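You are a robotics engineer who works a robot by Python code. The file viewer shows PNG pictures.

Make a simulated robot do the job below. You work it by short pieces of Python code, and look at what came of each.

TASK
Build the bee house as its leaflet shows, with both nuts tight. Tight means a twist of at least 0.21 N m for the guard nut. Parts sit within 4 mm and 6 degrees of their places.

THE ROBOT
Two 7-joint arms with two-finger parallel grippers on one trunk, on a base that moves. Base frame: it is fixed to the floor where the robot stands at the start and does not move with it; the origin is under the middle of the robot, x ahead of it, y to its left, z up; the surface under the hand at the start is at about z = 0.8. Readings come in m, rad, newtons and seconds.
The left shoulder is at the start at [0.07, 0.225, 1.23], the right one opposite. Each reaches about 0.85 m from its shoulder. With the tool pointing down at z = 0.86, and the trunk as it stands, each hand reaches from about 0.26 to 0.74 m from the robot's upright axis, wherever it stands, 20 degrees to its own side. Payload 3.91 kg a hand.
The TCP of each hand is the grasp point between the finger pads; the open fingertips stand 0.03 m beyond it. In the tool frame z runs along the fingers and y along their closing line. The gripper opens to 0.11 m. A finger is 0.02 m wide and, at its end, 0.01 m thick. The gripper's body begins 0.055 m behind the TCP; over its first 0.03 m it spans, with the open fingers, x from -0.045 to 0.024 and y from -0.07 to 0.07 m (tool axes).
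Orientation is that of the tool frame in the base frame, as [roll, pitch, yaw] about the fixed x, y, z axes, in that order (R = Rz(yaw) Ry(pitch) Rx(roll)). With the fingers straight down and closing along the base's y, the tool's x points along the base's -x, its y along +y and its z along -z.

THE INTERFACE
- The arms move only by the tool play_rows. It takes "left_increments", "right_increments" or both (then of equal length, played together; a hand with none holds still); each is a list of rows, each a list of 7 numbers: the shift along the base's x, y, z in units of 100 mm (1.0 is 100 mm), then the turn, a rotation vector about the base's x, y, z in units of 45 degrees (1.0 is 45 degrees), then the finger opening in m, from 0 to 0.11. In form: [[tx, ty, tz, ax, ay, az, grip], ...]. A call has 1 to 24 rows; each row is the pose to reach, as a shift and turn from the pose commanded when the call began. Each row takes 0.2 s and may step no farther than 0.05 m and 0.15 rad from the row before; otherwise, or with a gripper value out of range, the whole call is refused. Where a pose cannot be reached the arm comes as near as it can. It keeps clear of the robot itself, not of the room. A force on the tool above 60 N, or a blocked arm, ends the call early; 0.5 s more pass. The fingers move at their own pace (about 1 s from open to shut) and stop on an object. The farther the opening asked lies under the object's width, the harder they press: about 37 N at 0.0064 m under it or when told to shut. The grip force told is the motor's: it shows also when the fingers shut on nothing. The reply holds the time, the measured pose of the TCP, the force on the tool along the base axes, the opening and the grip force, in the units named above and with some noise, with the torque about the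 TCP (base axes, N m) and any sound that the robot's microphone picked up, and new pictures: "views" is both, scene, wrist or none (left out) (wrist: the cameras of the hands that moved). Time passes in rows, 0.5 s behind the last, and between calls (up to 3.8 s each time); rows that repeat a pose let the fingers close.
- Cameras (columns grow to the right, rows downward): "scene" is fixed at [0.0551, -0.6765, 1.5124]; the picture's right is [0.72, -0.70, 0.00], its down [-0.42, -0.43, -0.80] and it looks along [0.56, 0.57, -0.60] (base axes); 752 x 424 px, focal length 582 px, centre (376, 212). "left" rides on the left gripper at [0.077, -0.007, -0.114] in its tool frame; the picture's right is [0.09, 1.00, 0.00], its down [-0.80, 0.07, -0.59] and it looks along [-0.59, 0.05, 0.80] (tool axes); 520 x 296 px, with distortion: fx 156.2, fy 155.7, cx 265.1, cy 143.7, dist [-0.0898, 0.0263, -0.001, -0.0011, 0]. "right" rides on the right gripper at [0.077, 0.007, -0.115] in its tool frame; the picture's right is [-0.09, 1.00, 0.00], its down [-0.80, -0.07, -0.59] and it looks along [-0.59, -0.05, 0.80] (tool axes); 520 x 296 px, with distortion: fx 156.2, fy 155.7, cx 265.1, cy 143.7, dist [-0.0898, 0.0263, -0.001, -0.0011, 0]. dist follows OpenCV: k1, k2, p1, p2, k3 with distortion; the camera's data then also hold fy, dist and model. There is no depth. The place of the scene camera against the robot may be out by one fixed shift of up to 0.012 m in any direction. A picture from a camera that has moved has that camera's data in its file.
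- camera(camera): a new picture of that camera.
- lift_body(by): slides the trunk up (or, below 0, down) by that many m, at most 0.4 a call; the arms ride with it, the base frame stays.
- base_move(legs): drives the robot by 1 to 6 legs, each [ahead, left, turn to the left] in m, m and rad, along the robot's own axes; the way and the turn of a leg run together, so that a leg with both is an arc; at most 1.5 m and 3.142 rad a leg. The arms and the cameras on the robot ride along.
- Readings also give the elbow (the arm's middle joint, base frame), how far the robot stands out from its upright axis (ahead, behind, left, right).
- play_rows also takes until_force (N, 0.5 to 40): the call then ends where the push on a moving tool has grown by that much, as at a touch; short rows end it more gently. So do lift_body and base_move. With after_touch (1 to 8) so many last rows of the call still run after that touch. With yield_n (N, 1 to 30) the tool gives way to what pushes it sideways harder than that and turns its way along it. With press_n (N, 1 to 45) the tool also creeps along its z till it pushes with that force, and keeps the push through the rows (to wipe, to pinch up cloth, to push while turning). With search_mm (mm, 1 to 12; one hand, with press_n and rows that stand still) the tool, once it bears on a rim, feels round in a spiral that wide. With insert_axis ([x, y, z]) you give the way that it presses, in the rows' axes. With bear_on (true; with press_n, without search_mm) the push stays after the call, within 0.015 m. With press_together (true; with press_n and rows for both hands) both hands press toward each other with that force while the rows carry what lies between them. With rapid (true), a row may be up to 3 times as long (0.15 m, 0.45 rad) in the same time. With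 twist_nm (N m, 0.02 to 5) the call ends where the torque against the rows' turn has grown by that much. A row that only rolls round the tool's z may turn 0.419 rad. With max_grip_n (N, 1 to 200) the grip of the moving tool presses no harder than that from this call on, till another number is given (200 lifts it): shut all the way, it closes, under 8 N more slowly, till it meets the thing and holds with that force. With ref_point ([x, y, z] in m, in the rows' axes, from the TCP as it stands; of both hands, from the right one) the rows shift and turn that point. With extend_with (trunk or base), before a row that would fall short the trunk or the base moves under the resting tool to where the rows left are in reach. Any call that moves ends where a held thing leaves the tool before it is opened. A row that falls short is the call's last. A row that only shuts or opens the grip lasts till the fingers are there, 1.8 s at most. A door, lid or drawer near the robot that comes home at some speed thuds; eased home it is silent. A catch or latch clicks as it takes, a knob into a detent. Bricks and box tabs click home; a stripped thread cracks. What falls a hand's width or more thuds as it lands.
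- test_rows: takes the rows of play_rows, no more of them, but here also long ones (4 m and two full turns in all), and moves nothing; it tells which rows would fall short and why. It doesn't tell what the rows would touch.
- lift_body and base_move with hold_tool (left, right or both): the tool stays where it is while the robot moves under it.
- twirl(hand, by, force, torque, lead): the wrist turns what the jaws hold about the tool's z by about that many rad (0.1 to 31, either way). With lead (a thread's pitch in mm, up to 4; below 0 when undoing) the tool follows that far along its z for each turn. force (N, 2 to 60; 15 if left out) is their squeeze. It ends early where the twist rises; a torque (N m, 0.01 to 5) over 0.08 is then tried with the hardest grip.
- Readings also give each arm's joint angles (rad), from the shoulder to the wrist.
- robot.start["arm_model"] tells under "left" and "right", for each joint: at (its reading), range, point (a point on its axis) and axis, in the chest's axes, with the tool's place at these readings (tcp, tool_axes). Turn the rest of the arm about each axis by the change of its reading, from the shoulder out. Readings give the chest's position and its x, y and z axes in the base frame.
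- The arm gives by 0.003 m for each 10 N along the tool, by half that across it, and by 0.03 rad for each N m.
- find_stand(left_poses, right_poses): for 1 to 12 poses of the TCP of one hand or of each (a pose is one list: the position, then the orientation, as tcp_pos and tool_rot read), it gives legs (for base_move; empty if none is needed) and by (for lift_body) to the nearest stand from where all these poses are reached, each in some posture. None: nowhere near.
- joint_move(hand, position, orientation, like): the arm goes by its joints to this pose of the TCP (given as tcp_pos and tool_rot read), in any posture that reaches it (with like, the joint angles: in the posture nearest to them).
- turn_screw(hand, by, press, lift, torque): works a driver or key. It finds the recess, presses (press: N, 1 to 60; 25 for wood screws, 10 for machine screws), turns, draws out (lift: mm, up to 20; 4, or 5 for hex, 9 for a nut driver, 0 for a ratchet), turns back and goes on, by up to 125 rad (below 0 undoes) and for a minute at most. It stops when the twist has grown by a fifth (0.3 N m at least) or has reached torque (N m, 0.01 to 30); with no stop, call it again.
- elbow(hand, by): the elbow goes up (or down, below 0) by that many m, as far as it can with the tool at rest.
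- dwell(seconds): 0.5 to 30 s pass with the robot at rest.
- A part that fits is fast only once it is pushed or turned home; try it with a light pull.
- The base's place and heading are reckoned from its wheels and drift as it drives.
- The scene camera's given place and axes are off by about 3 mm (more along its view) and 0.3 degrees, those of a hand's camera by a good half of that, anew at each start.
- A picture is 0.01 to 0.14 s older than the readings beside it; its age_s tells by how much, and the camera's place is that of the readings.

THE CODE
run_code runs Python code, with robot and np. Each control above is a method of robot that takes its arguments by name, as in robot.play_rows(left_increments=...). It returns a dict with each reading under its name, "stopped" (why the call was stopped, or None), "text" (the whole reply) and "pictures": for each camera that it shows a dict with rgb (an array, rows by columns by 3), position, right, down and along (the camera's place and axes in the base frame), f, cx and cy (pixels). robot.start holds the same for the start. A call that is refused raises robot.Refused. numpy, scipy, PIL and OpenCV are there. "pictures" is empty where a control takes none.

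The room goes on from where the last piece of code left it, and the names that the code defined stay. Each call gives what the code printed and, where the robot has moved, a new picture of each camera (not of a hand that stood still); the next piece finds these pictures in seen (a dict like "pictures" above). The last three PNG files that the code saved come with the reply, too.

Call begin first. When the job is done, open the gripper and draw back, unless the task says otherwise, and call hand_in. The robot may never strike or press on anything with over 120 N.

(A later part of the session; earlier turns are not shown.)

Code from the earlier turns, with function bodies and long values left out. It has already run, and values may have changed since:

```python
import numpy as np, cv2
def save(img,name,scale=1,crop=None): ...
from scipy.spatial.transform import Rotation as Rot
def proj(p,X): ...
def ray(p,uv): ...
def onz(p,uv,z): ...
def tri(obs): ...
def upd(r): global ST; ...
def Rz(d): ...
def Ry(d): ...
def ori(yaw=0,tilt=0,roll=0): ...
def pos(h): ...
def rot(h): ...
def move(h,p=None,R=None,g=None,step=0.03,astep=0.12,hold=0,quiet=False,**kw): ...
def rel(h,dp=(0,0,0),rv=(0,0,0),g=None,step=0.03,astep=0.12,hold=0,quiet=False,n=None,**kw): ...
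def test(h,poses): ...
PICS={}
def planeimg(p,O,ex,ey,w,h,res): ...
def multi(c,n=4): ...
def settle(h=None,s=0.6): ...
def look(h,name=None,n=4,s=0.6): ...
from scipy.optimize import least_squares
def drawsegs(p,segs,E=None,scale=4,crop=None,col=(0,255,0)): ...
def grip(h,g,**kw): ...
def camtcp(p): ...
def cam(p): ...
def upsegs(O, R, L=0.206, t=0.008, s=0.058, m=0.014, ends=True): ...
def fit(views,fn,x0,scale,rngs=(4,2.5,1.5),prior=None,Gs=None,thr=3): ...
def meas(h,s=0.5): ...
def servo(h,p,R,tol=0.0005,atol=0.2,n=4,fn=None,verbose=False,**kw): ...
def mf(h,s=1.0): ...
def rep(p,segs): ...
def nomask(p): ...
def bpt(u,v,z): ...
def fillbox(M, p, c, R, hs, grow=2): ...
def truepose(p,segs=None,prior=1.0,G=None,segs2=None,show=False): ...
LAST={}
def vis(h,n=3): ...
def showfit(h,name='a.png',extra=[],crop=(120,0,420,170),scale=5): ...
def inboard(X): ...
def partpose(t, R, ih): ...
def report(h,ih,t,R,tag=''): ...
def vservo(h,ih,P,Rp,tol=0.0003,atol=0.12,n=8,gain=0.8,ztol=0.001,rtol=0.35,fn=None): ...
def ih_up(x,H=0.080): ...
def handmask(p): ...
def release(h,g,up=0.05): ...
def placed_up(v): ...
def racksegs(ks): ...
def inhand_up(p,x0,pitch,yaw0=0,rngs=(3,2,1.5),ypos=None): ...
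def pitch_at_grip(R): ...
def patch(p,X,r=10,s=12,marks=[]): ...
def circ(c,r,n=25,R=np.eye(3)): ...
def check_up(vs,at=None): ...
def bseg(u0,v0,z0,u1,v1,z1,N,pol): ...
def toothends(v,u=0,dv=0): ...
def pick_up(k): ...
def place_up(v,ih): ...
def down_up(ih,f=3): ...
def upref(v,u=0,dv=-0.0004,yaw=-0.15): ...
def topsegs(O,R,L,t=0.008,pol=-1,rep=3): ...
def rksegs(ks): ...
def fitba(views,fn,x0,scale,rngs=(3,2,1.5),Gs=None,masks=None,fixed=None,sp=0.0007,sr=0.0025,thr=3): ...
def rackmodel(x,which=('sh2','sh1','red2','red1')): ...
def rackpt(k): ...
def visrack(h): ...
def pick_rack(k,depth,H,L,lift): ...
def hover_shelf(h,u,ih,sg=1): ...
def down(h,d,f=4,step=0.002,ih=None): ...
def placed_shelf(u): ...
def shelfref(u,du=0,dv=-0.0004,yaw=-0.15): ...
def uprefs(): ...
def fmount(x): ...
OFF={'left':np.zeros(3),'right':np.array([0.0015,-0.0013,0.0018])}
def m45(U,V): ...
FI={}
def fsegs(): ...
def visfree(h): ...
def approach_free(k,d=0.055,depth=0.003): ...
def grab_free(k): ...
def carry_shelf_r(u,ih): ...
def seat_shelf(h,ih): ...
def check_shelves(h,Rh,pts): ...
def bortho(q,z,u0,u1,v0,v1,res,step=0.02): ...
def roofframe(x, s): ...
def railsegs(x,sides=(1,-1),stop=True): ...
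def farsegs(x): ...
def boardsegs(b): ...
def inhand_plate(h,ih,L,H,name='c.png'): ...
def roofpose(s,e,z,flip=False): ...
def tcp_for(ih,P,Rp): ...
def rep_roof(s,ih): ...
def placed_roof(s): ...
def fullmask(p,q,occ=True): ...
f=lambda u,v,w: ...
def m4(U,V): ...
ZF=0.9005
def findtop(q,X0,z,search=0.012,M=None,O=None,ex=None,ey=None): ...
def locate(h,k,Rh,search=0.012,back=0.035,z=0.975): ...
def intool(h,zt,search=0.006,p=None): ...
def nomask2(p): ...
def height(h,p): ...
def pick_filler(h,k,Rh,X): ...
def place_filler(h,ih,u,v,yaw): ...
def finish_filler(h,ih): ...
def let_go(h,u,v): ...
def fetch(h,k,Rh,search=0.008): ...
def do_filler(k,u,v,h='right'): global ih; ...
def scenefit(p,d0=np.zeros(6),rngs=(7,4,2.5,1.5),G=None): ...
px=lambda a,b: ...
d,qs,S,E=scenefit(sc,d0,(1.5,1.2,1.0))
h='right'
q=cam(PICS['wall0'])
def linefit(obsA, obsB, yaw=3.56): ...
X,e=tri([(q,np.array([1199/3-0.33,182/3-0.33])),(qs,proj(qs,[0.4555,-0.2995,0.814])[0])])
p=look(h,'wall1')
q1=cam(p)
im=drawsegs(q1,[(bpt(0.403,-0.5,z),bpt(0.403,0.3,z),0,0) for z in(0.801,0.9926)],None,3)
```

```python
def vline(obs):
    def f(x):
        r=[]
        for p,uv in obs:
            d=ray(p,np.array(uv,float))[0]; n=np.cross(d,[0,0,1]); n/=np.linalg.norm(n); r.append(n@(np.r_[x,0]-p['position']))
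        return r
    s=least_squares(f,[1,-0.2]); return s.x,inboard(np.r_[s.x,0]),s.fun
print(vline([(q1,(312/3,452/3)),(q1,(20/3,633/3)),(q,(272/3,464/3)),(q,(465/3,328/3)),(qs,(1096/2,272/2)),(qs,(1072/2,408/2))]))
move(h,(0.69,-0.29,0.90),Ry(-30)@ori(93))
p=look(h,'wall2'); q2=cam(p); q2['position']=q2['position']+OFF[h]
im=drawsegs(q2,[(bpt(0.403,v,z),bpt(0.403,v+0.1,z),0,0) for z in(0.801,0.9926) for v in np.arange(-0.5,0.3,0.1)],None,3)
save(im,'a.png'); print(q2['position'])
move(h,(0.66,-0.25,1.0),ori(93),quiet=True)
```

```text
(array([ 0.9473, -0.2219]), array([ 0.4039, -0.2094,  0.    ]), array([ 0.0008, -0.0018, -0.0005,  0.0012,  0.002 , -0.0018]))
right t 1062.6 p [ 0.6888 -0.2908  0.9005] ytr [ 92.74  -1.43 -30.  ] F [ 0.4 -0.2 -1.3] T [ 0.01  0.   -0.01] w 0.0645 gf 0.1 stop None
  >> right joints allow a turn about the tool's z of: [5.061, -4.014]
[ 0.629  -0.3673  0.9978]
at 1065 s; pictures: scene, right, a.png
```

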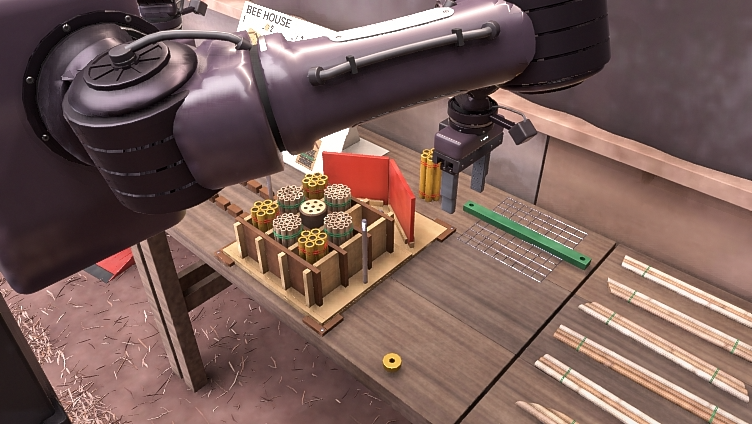

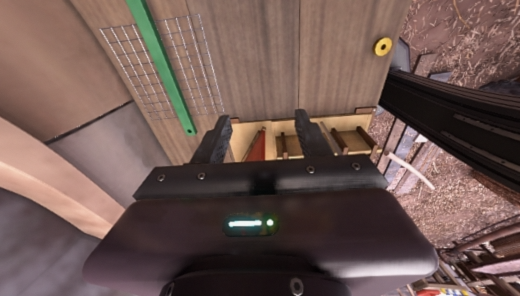

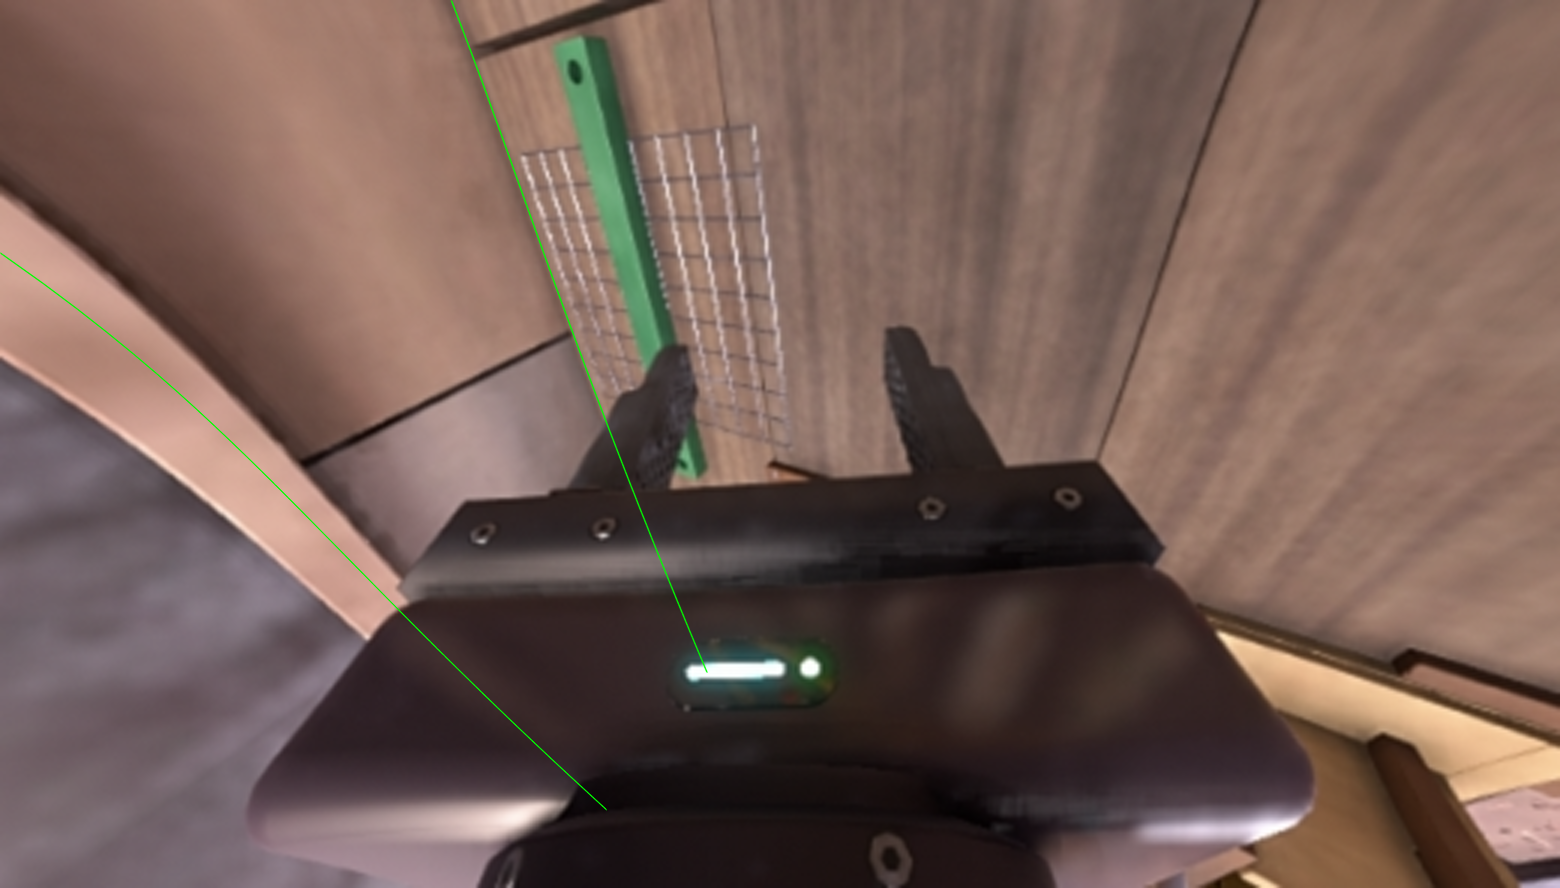

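```python
print('lower',linefit((q2,[(304/3,464/3),(150/3,312/3)]),(q,[(272/3,464/3),(130/3,340/3)])))
print('lower',linefit((q2,[(304/3,464/3),(150/3,312/3)]),(qs,[(1096/2,272/2),(1400/2,395/2)])))
print('upper',linefit((q2,[(280/3,555/3),(130/3,432/3)]),(q,[(200/3,520/3),(60/3,435/3)])))
print('upper',linefit((q2,[(280/3,555/3),(130/3,432/3)]),(qs,[(1100/2,230/2),(1400/2,350/2)])))
X,e=tri([(q1,np.array([201/3-0.33,59/3-0.33])),(qs,proj(qs,[0.8485,-0.380,0.818])[0]),(q,np.array([487/3-0.33,41/3-0.33])),(q2,np.array([574/3-0.33,71/3-0.33]))]); print(X,e)
X,e=tri([(q1,np.array([1354/3-0.33,286/3-0.33])),(q,np.array([1199/3-0.33,182/3-0.33])),(qs,proj(qs,[0.4555,-0.2995,0.814])[0])]); print(X,e)
```

```text
lower (array([0.366 , 0.9813]), array([ 0.9101, -0.2349,  0.9813]), array([ 0.7, -0.7,  0.2, -0.2]))
lower (array([0.355, 0.982]), array([ 0.8991, -0.2355,  0.982 ]), array([ 0.7, -0.7, -3.1,  3.1]))
upper (array([0.3662, 1.0096]), array([ 0.9103, -0.2348,  1.0096]), array([-0.1,  0.1,  0.4, -0.4]))
upper (array([0.3727, 1.0099]), array([ 0.9168, -0.2344,  1.0099]), array([-0.1,  0.2, -4.9,  4.9]))
[ 0.8472 -0.3821  0.8208] [array([0.1, 0.5]), array([ 1. , -0.3]), array([1. , 0.3]), array([0.3, 0.4])]
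[ 0.4543 -0.3025  0.8159] [array([-0.2,  0.7]), array([0.1, 0.6]), array([1. , 0.8])]
at 1065 s; pictures: none, as the robot has not moved
```

```python
move(h,(0.56,-0.30,0.90),ori(131),quiet=True)
settle(h); sc=multi('scene',3); sc['cam']='scene'; q_=cam(sc); t=pos(h)+OFF[h]; R=rot(h); PICS['body1']=(sc,t,R)
def boxsegs(t,R,x0,x1,y0,y1,z0,z1):
    S=[]; c=lambda x,y,z:t+R@np.array([x,y,z])
    for y in(y0,y1):
        for z in(z0,z1): S.append((c(x0,y,z),c(x1,y,z),0,0))
    for x in(x0,x1):
        for z in(z0,z1): S.append((c(x,y0,z),c(x,y1,z),0,0))
    for x in(x0,x1):
        for y in(y0,y1): S.append((c(x,y,z0),c(x,y,z1),0,0))
    return S
def toolplane(q_,t,R,ax,o=0.0):
    e=R[:,ax]; n=R[:,1-ax]
    im=planeimg(q_,t+o*n-0.15*e-0.42*R[:,2],e,R[:,2],0.3,0.46,0.0005)
    for a in np.arange(-0.14,0.15,0.02):
        for z in np.arange(-0.42,0.04,0.02): cv2.circle(im,(int((a+0.15)/0.0005),int((z+0.42)/0.0005)),2 if abs(a)>1e-6 and abs(round(z*100))%10 else 3,(0,255,255) if abs(a)>1e-6 and abs(round(z*100))%10 else (255,0,0),-1)
    return im
a=toolplane(q_,t,R,0,0.0)
move(h,(0.56,-0.30,0.90),ori(221),quiet=True)
settle(h); sc=multi('scene',3); sc['cam']='scene'; q_=cam(sc); t=pos(h)+OFF[h]; R=rot(h); PICS['body2']=(sc,t,R)
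b=toolplane(q_,t,R,1,-0.02)
save(np.hstack([a,b]),'a.png')
save(drawsegs(q_,boxsegs(t,R,-0.045,0.024,-0.07,0.07,-0.085,-0.055),None,5,(340,100,560,330)),'b.png')
```

```text
at 1071 s; pictures: scene, right, a.png, b.png
```

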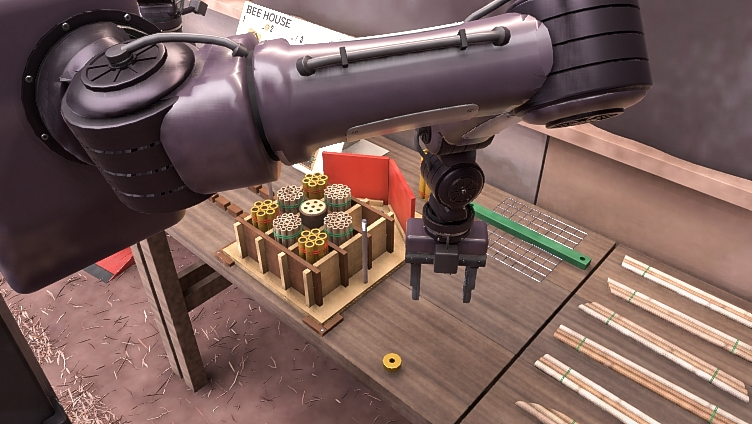

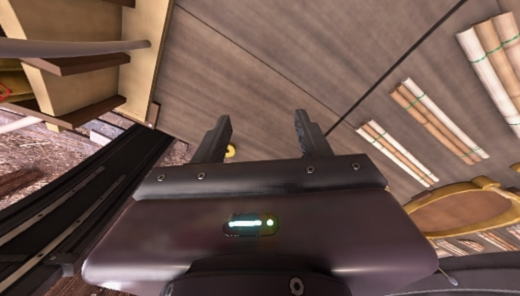

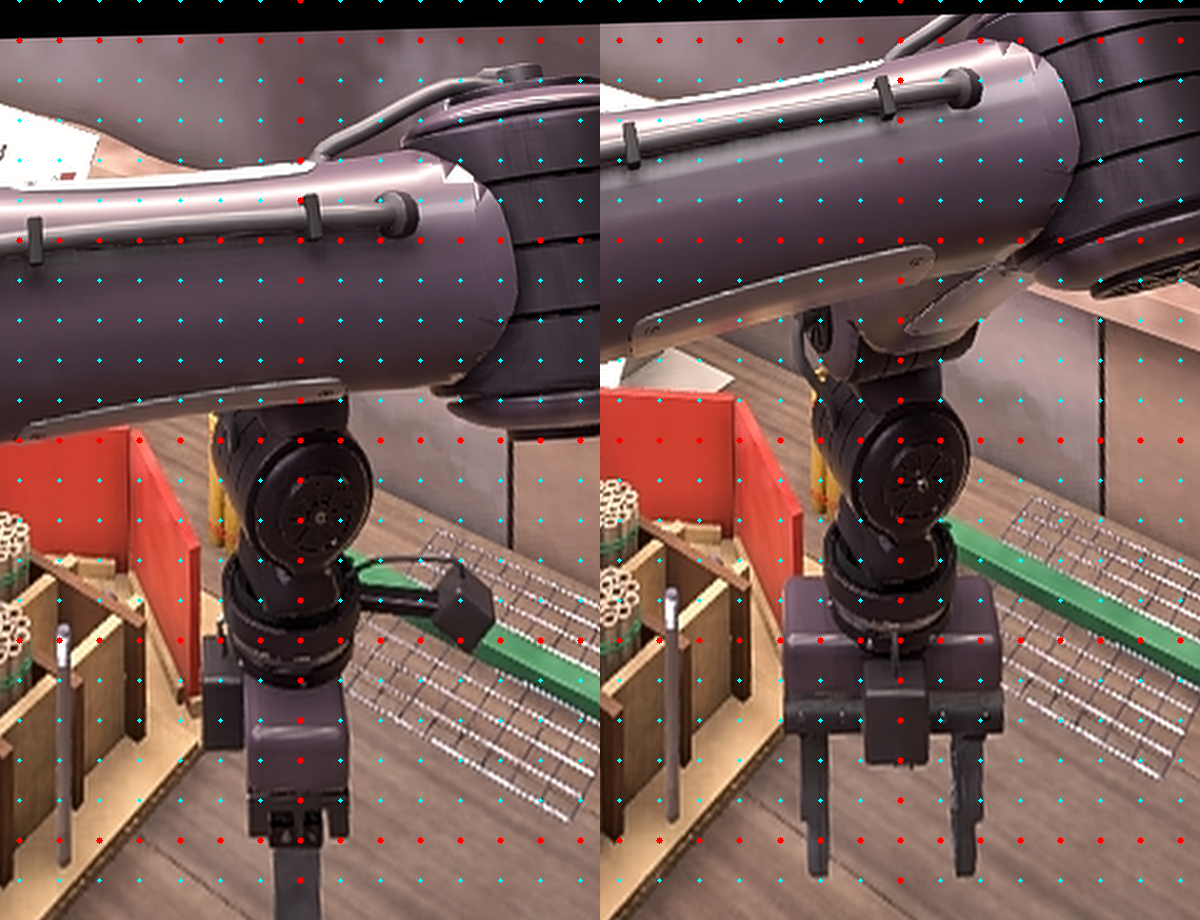

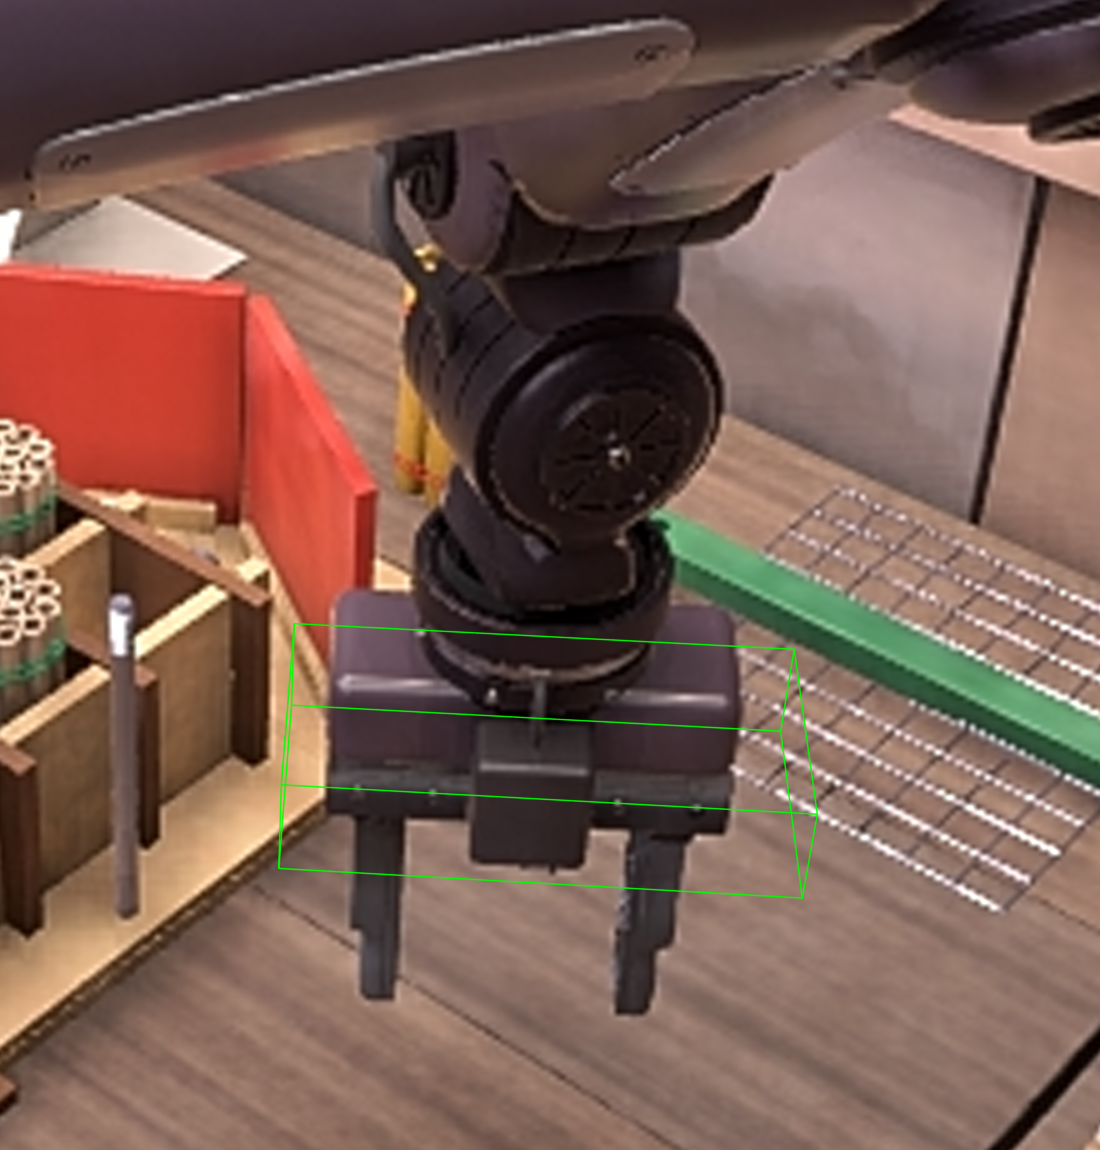

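```python
move(h,(0.52,-0.27,1.04),ori(138.56),quiet=True)
r=robot.base_move(legs=[[0.105,0.046,0]]); upd(r); print(r['text'])
```

```text
t: 1075.8
left_tcp_pos: [0.596, 0.3523, 1.03]
left_tool_rot: [3.135, 0.005, 0.143]
left_contact_force: [0.8, 0.5, 0.6]
left_ft_torque: [0.03, 0.02, 0.01]
left_grip_width: 0.1101
left_grasp_force: 0.0
left_joint angles: [2.468, 1.461, -2.532, 2.098, -1.466, 0.044, -0.838]
left_elbow: [0.3432, 0.4884, 1.3221]
right_tcp_pos: [0.628, -0.222, 1.0403]
right_tool_rot: [3.141, -0.004, -0.718]
right_contact_force: [-0.7, -0.2, -0.1]
right_ft_torque: [0.01, -0.01, 0.03]
right_grip_width: 0.0645
right_grasp_force: 0.1
right_joint angles: [1.998, 0.86, -2.046, 2.176, -1.299, 0.138, 0.419]
right_elbow: [0.5033, -0.4753, 1.3781]
trunk travel left (down, up): [-0.795, 0.145]
robot x, y, heading: [0.2369, -0.034, 0.006]
stands out: [0.469, 0.265, 0.594, 0.514]
chest position: [0.2416, -0.0313, 1.2995]
chest axes: [[1.0, 0.0047, -0.0037], [-0.0047, 1.0, -0.001], [0.0037, 0.0011, 1.0]]
at 1076 s; pictures: scene, right, left
```

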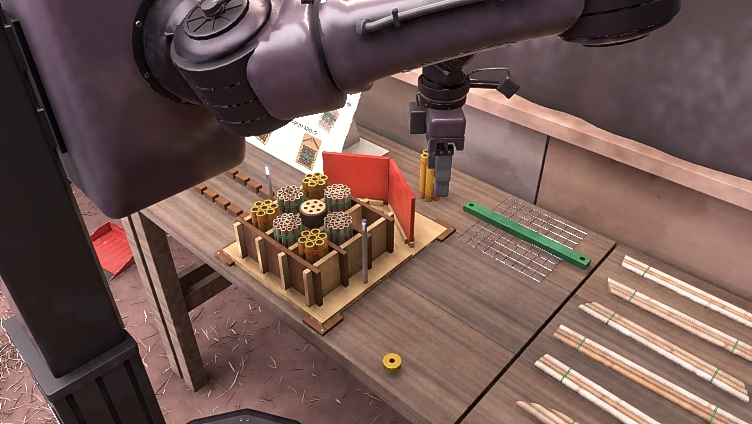

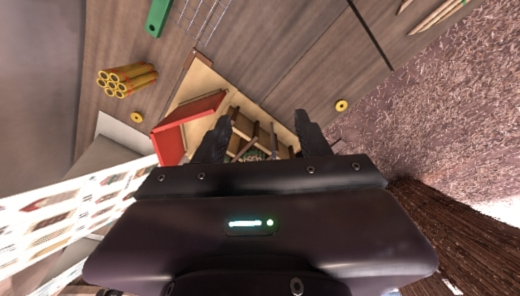

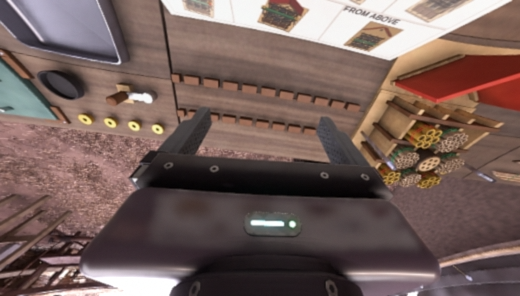

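```python
move(h,bpt(0.02,-0.02,1.02),ori(138.56),quiet=True)
for i in range(2):
    t,R=vis(h); p=LAST[h]
    print('off',np.round((t-p['tcp'])*1e3,1),np.round((t-camtcp(p)[0])*1e3,1),np.round(np.degrees(Rot.from_matrix(R@p['R'].T).as_rotvec()),2),len(p['E']))
showfit(h,crop=(100,0,420,170))
```

```text
off [-1.6 -0.5  1.7] [-0.9 -0.5  1.6] [-0.07 -0.03  0.09] 208
off [-1.6 -0.5  1.7] [-0.9 -0.5  1.7] [-0.08 -0.02  0.07] 209
at 1079 s; pictures: scene, right, a.png
```

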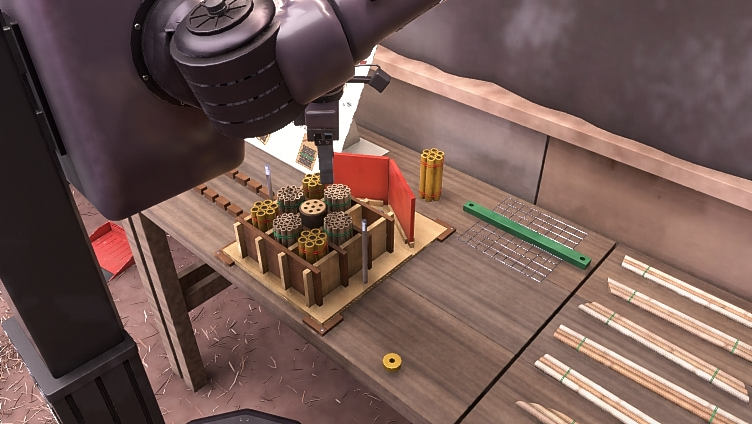

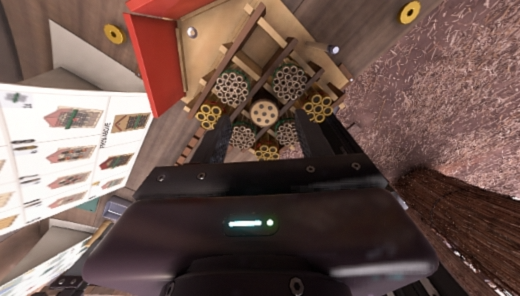

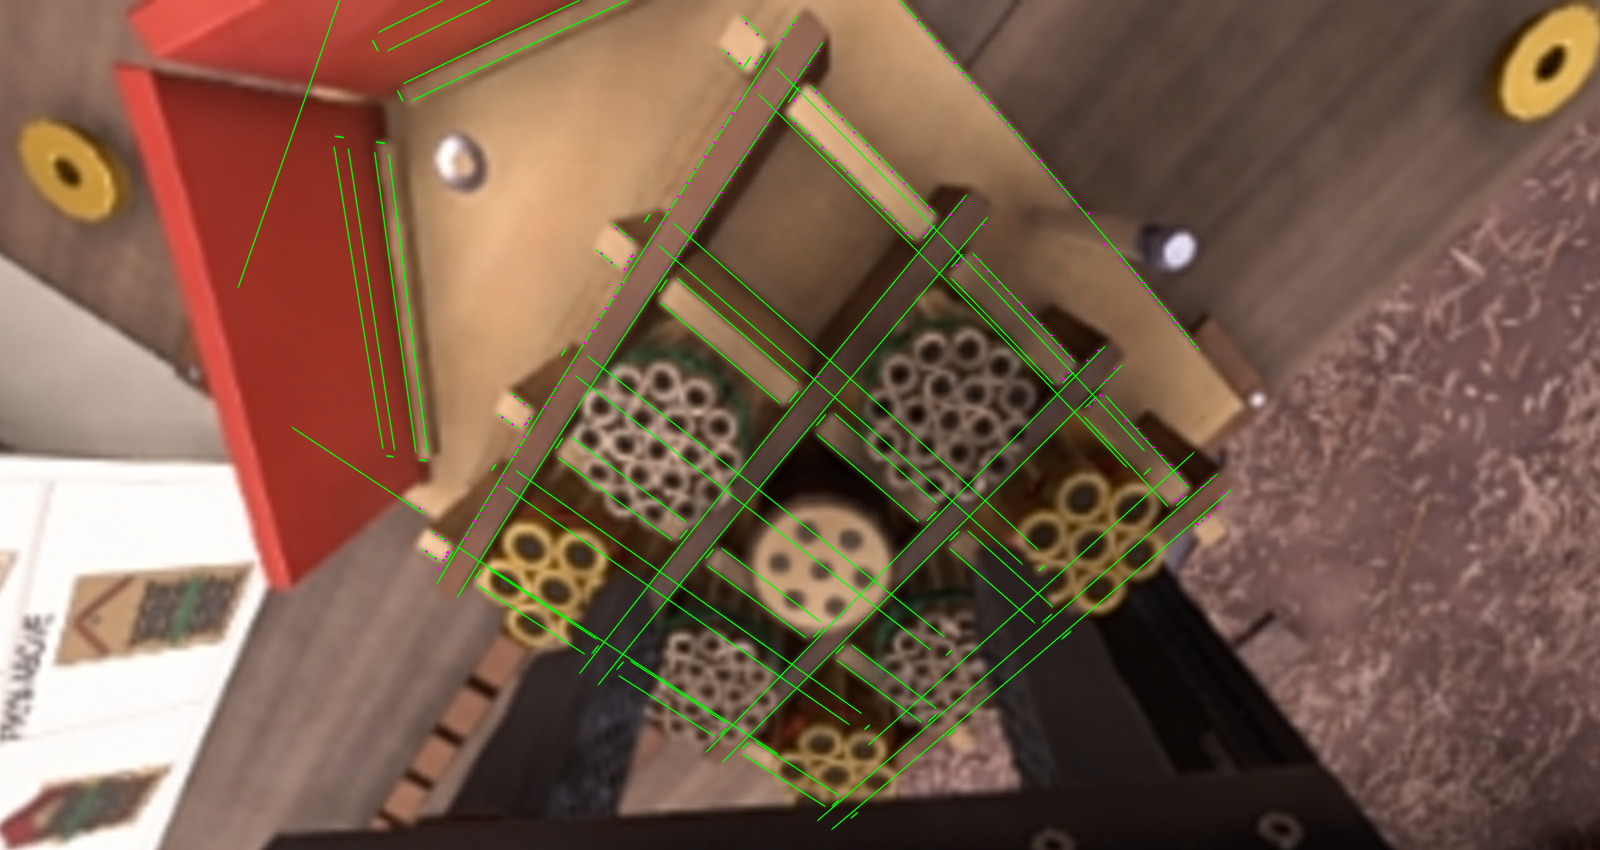

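```python
OFF['right']=np.array([-0.0012,-0.0005,0.0017])
Rf=ori(78.56)
test(h,[((0.74,-0.03,1.0),Rf),((0.818,-0.03,0.985),Rf),((0.818,-0.054,0.91),Rf),((0.818,-0.054,1.03),Rf),((0.75,-0.054,1.085),Rf)])
move(h,(0.76,-0.03,1.0),Rf,g=0.064,quiet=True)
r=move(h,(0.812,-0.025,0.985),Rf,until_force=4)
p=look(h,n=3); q=cam(p); q['position']=q['position']+OFF[h]
X2,sc_,ang,im=findtop(q,FI['bamF'],ZF,0.010); print(X2,inboard(X2),sc_,ang); save(im,'c.png')
save(p['rgb'],'a.png',3)
```

```text
every row is in reach
right t 1084.0 p [ 0.8127 -0.0254  0.9862] ytr [78.41  0.17 -0.38] F [-0.7  0.2  0. ] T [ 0.01 -0.01 -0.01] w 0.0645 gf 0.0 stop None
  >> right joints allow a turn about the tool's z of: [1.92, -4.712]
[ 0.8165 -0.0551  0.9005] [ 0.2837 -0.0347  0.9005] 0.938415350128783 [(np.float64(20.798777833622445), np.float64(0.5303942815120609)), (np.float64(27.731899524203772), np.float64(29.565743612507564)), (np.float64(26.46965587343745), np.float64(29.83564856902009))]
at 1085 s; pictures: scene, right, c.png, a.png
```

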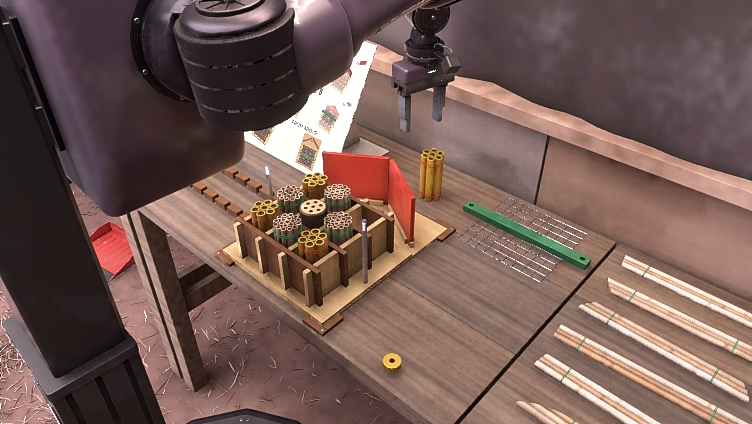

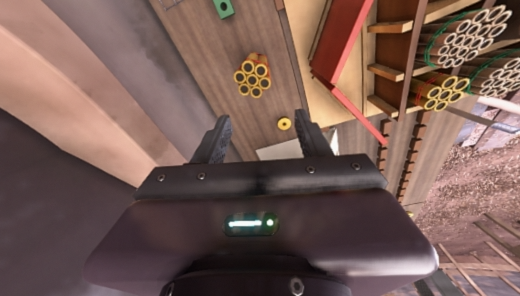

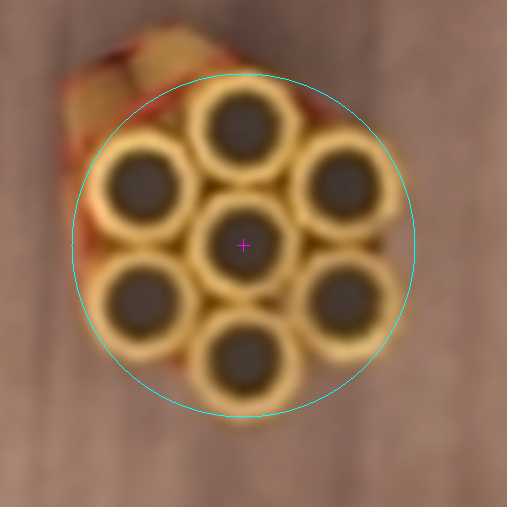

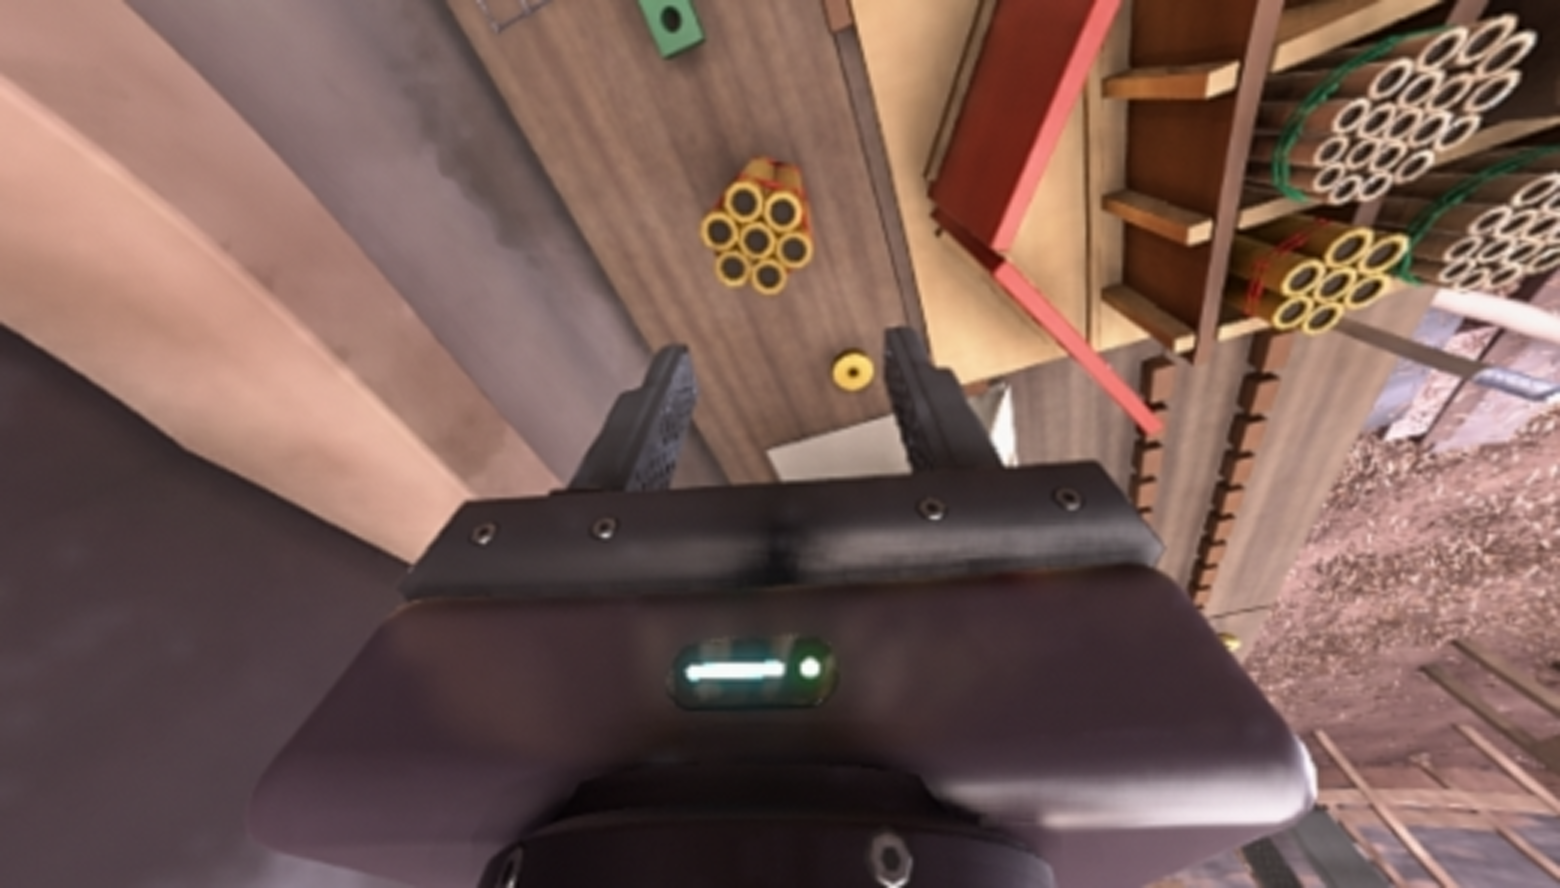

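```python
FI['bamF']=X2
r=move(h,np.r_[X2[:2],0.95]-OFF[h],Rf,until_force=4)
if not r['stopped']:
    ih=pick_filler(h,'bamF',Rf,X2)
```

```text
right t 1086.9 p [ 0.8183 -0.0533  0.9469] ytr [78.59  0.29  0.03] F [ 0.6 -0.2 -0.2] T [ 0.03 -0.02 -0.02] w 0.0645 gf 0.0 stop None
  >> right joints allow a turn about the tool's z of: [2.094, -4.538]
  off [  0.6   1.6 -48.7] 0.92
  off [  1.5   1.3 -49.3] 0.95
  off [ -0.3  -0.5 -48.3] 0.93
  zt 0.010213417442339834
right t 1095.7 p [ 0.8184 -0.0524  0.9101] ytr [78.59 -0.69  0.09] F [ 0.1 -0.9  2.7] T [-0.05  0.03  0.01] w 0.0464 gf 19.9 stop None
  load [-0.22  0.2  -0.3 ] 0.0464
  in hand [ 1.5  0.4 10.3] 0.91 [[16.8, 18.6], [20.0, -11.1], [18.9, -11.1]]
at 1101 s; pictures: scene, right, b.png
```

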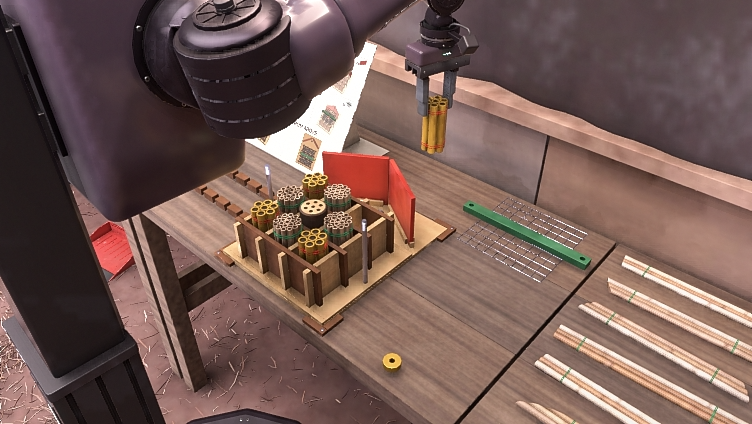

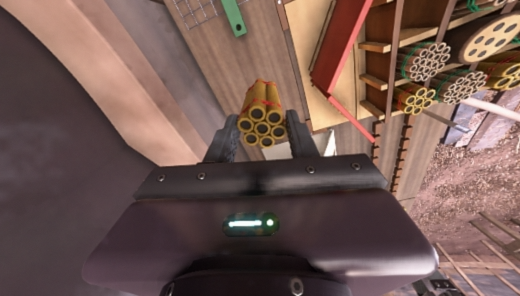

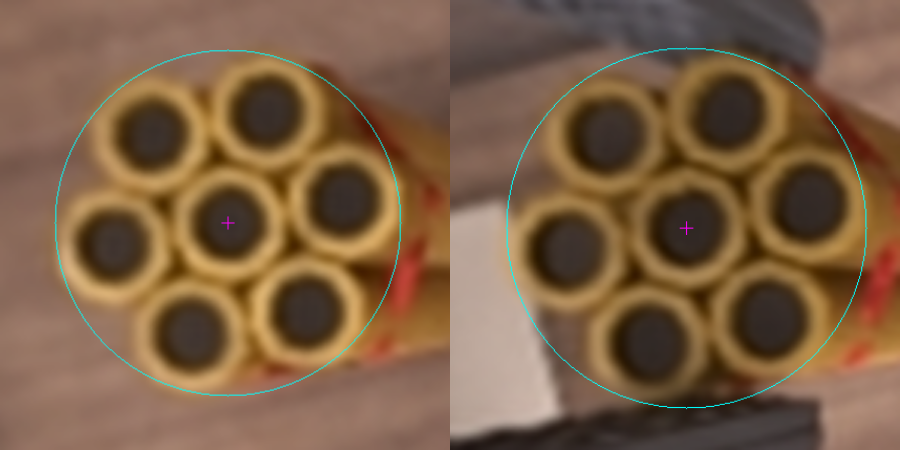

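```python
rel(h,(-0.02,0,0.06),quiet=True); move(h,(0.70,-0.07,1.085),None,quiet=True)
ok=place_filler(h,ih,0.058,-0.058-0.0003,141.5); print(ok)
if ok: let_go(h,0.058,-0.058)
```

```text
err [  1.86  -0.01 -18.39] [0.2  0.01 0.08]
  err [-0.04 -0.83  1.19] [-0.45 -0.02  0.04]
  err [-1.01 -0.91 -2.93] [-0.52 -0.04  0.06]
  err [-0.34 -0.31 -0.21] [-0.13  0.31  0.03]
  err [-0.47 -0.46 -1.82] [-0.09  0.34  0.07]
free [-0.15 -0.08 -0.38] [ 0.   -0.02  0.01]
 part uvz [ 58.63 -58.52 875.3 ] rot [-42.19  -0.18   0.25]
stopped [-0.08 -0.03  0.  ] [-0.03 -0.02  0.01]
 part uvz [ 58.29 -58.11 816.47] rot [-42.14  -0.18   0.19]
True
right t 1127.8 p [ 0.5924 -0.091   0.9825] ytr [141.55  -0.63   0.15] F [-0.3 -0.4  0.4] T [ 0.    0.02 -0.01] w 0.0564 gf 0.1 stop None
at 1128 s; pictures: scene, right, a.png
```

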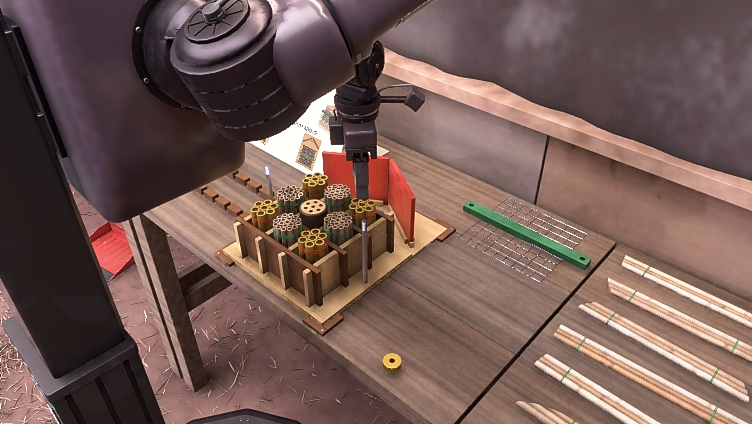

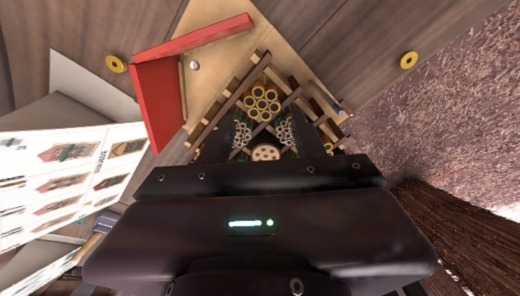

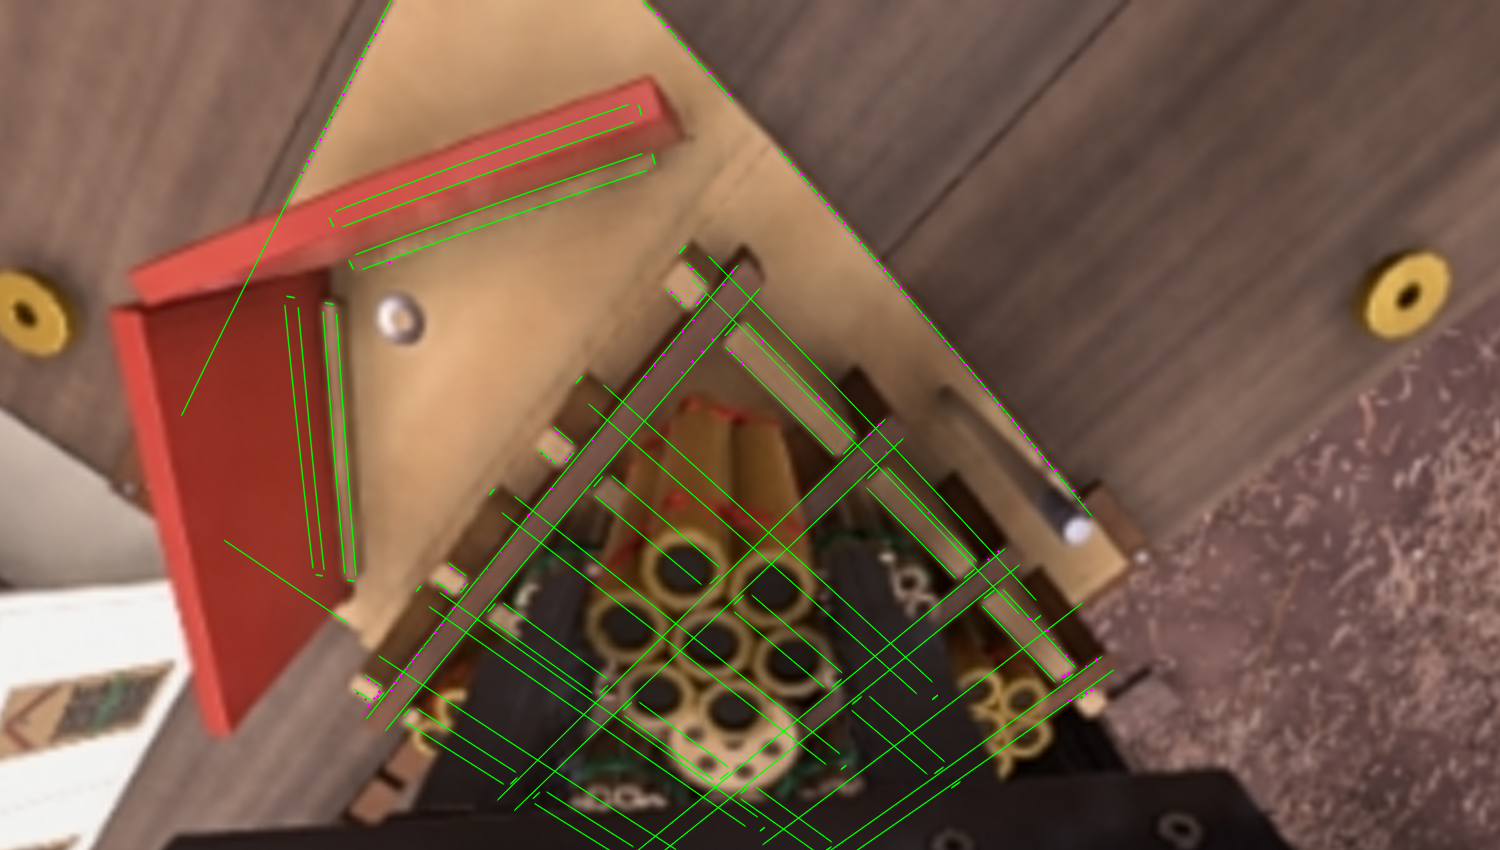

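```python
rel(h,(0,0,0.02),quiet=True); grip(h,0.09)
PV=[]
for (u,v,z,yaw) in [(0.0,-0.08,1.0,93.56),(0.05,-0.10,1.0,130),(-0.04,-0.12,1.0,183.56),(-0.05,0.0,1.03,183.56),(-0.04,0.10,1.0,183.56),(-0.02,0.08,1.0,230),(0.0,0.07,1.0,273.56)]:
    r=move(h,bpt(u,v,z)-OFF[h],ori(yaw),quiet=True)
    t,R=vis(h); p=LAST[h]; PV.append(p)
    print(np.round((t-p['tcp'])*1e3,1),np.round(np.degrees(Rot.from_matrix(R@p['R'].T).as_rotvec()),2),len(p['E']))
ims=[]
for s in(-1,1):
    row=[]
    for p in PV:
        X=bpt(0,s*0.1177,0.947)
        row.append(patch(p['q'],X,10,11,[circ(X,0.004),circ(bpt(0,s*0.1177,0.927),0.004)]))
    ims.append(np.hstack(row))
save(np.vstack(ims),'a.png')
save(PV[3]['rgb'],'b.png',3)
save(PICS['leaf3']['rgb'],'c.png',3)
```

```text
[-1.5 -0.4  0.3] [0.05 0.03 0.04] 97
[-1.1  0.   1.1] [ 0.09 -0.15 -0.11] 100
[-1.2 -0.6  0.4] [ 0.04  0.12 -0.08] 66
[-0.7  0.4  2. ] [0.03 0.03 0.01] 95
[-1.9  0.1  1.2] [ 0.08  0.01 -0.01] 114
[-0.6 -0.7  1.6] [ 0.05  0.01 -0.08] 126
[-0.7 -1.2  0.9] [ 0.14 -0.08  0.09] 94
at 1145 s; pictures: scene, right, a.png, b.png, c.png
```

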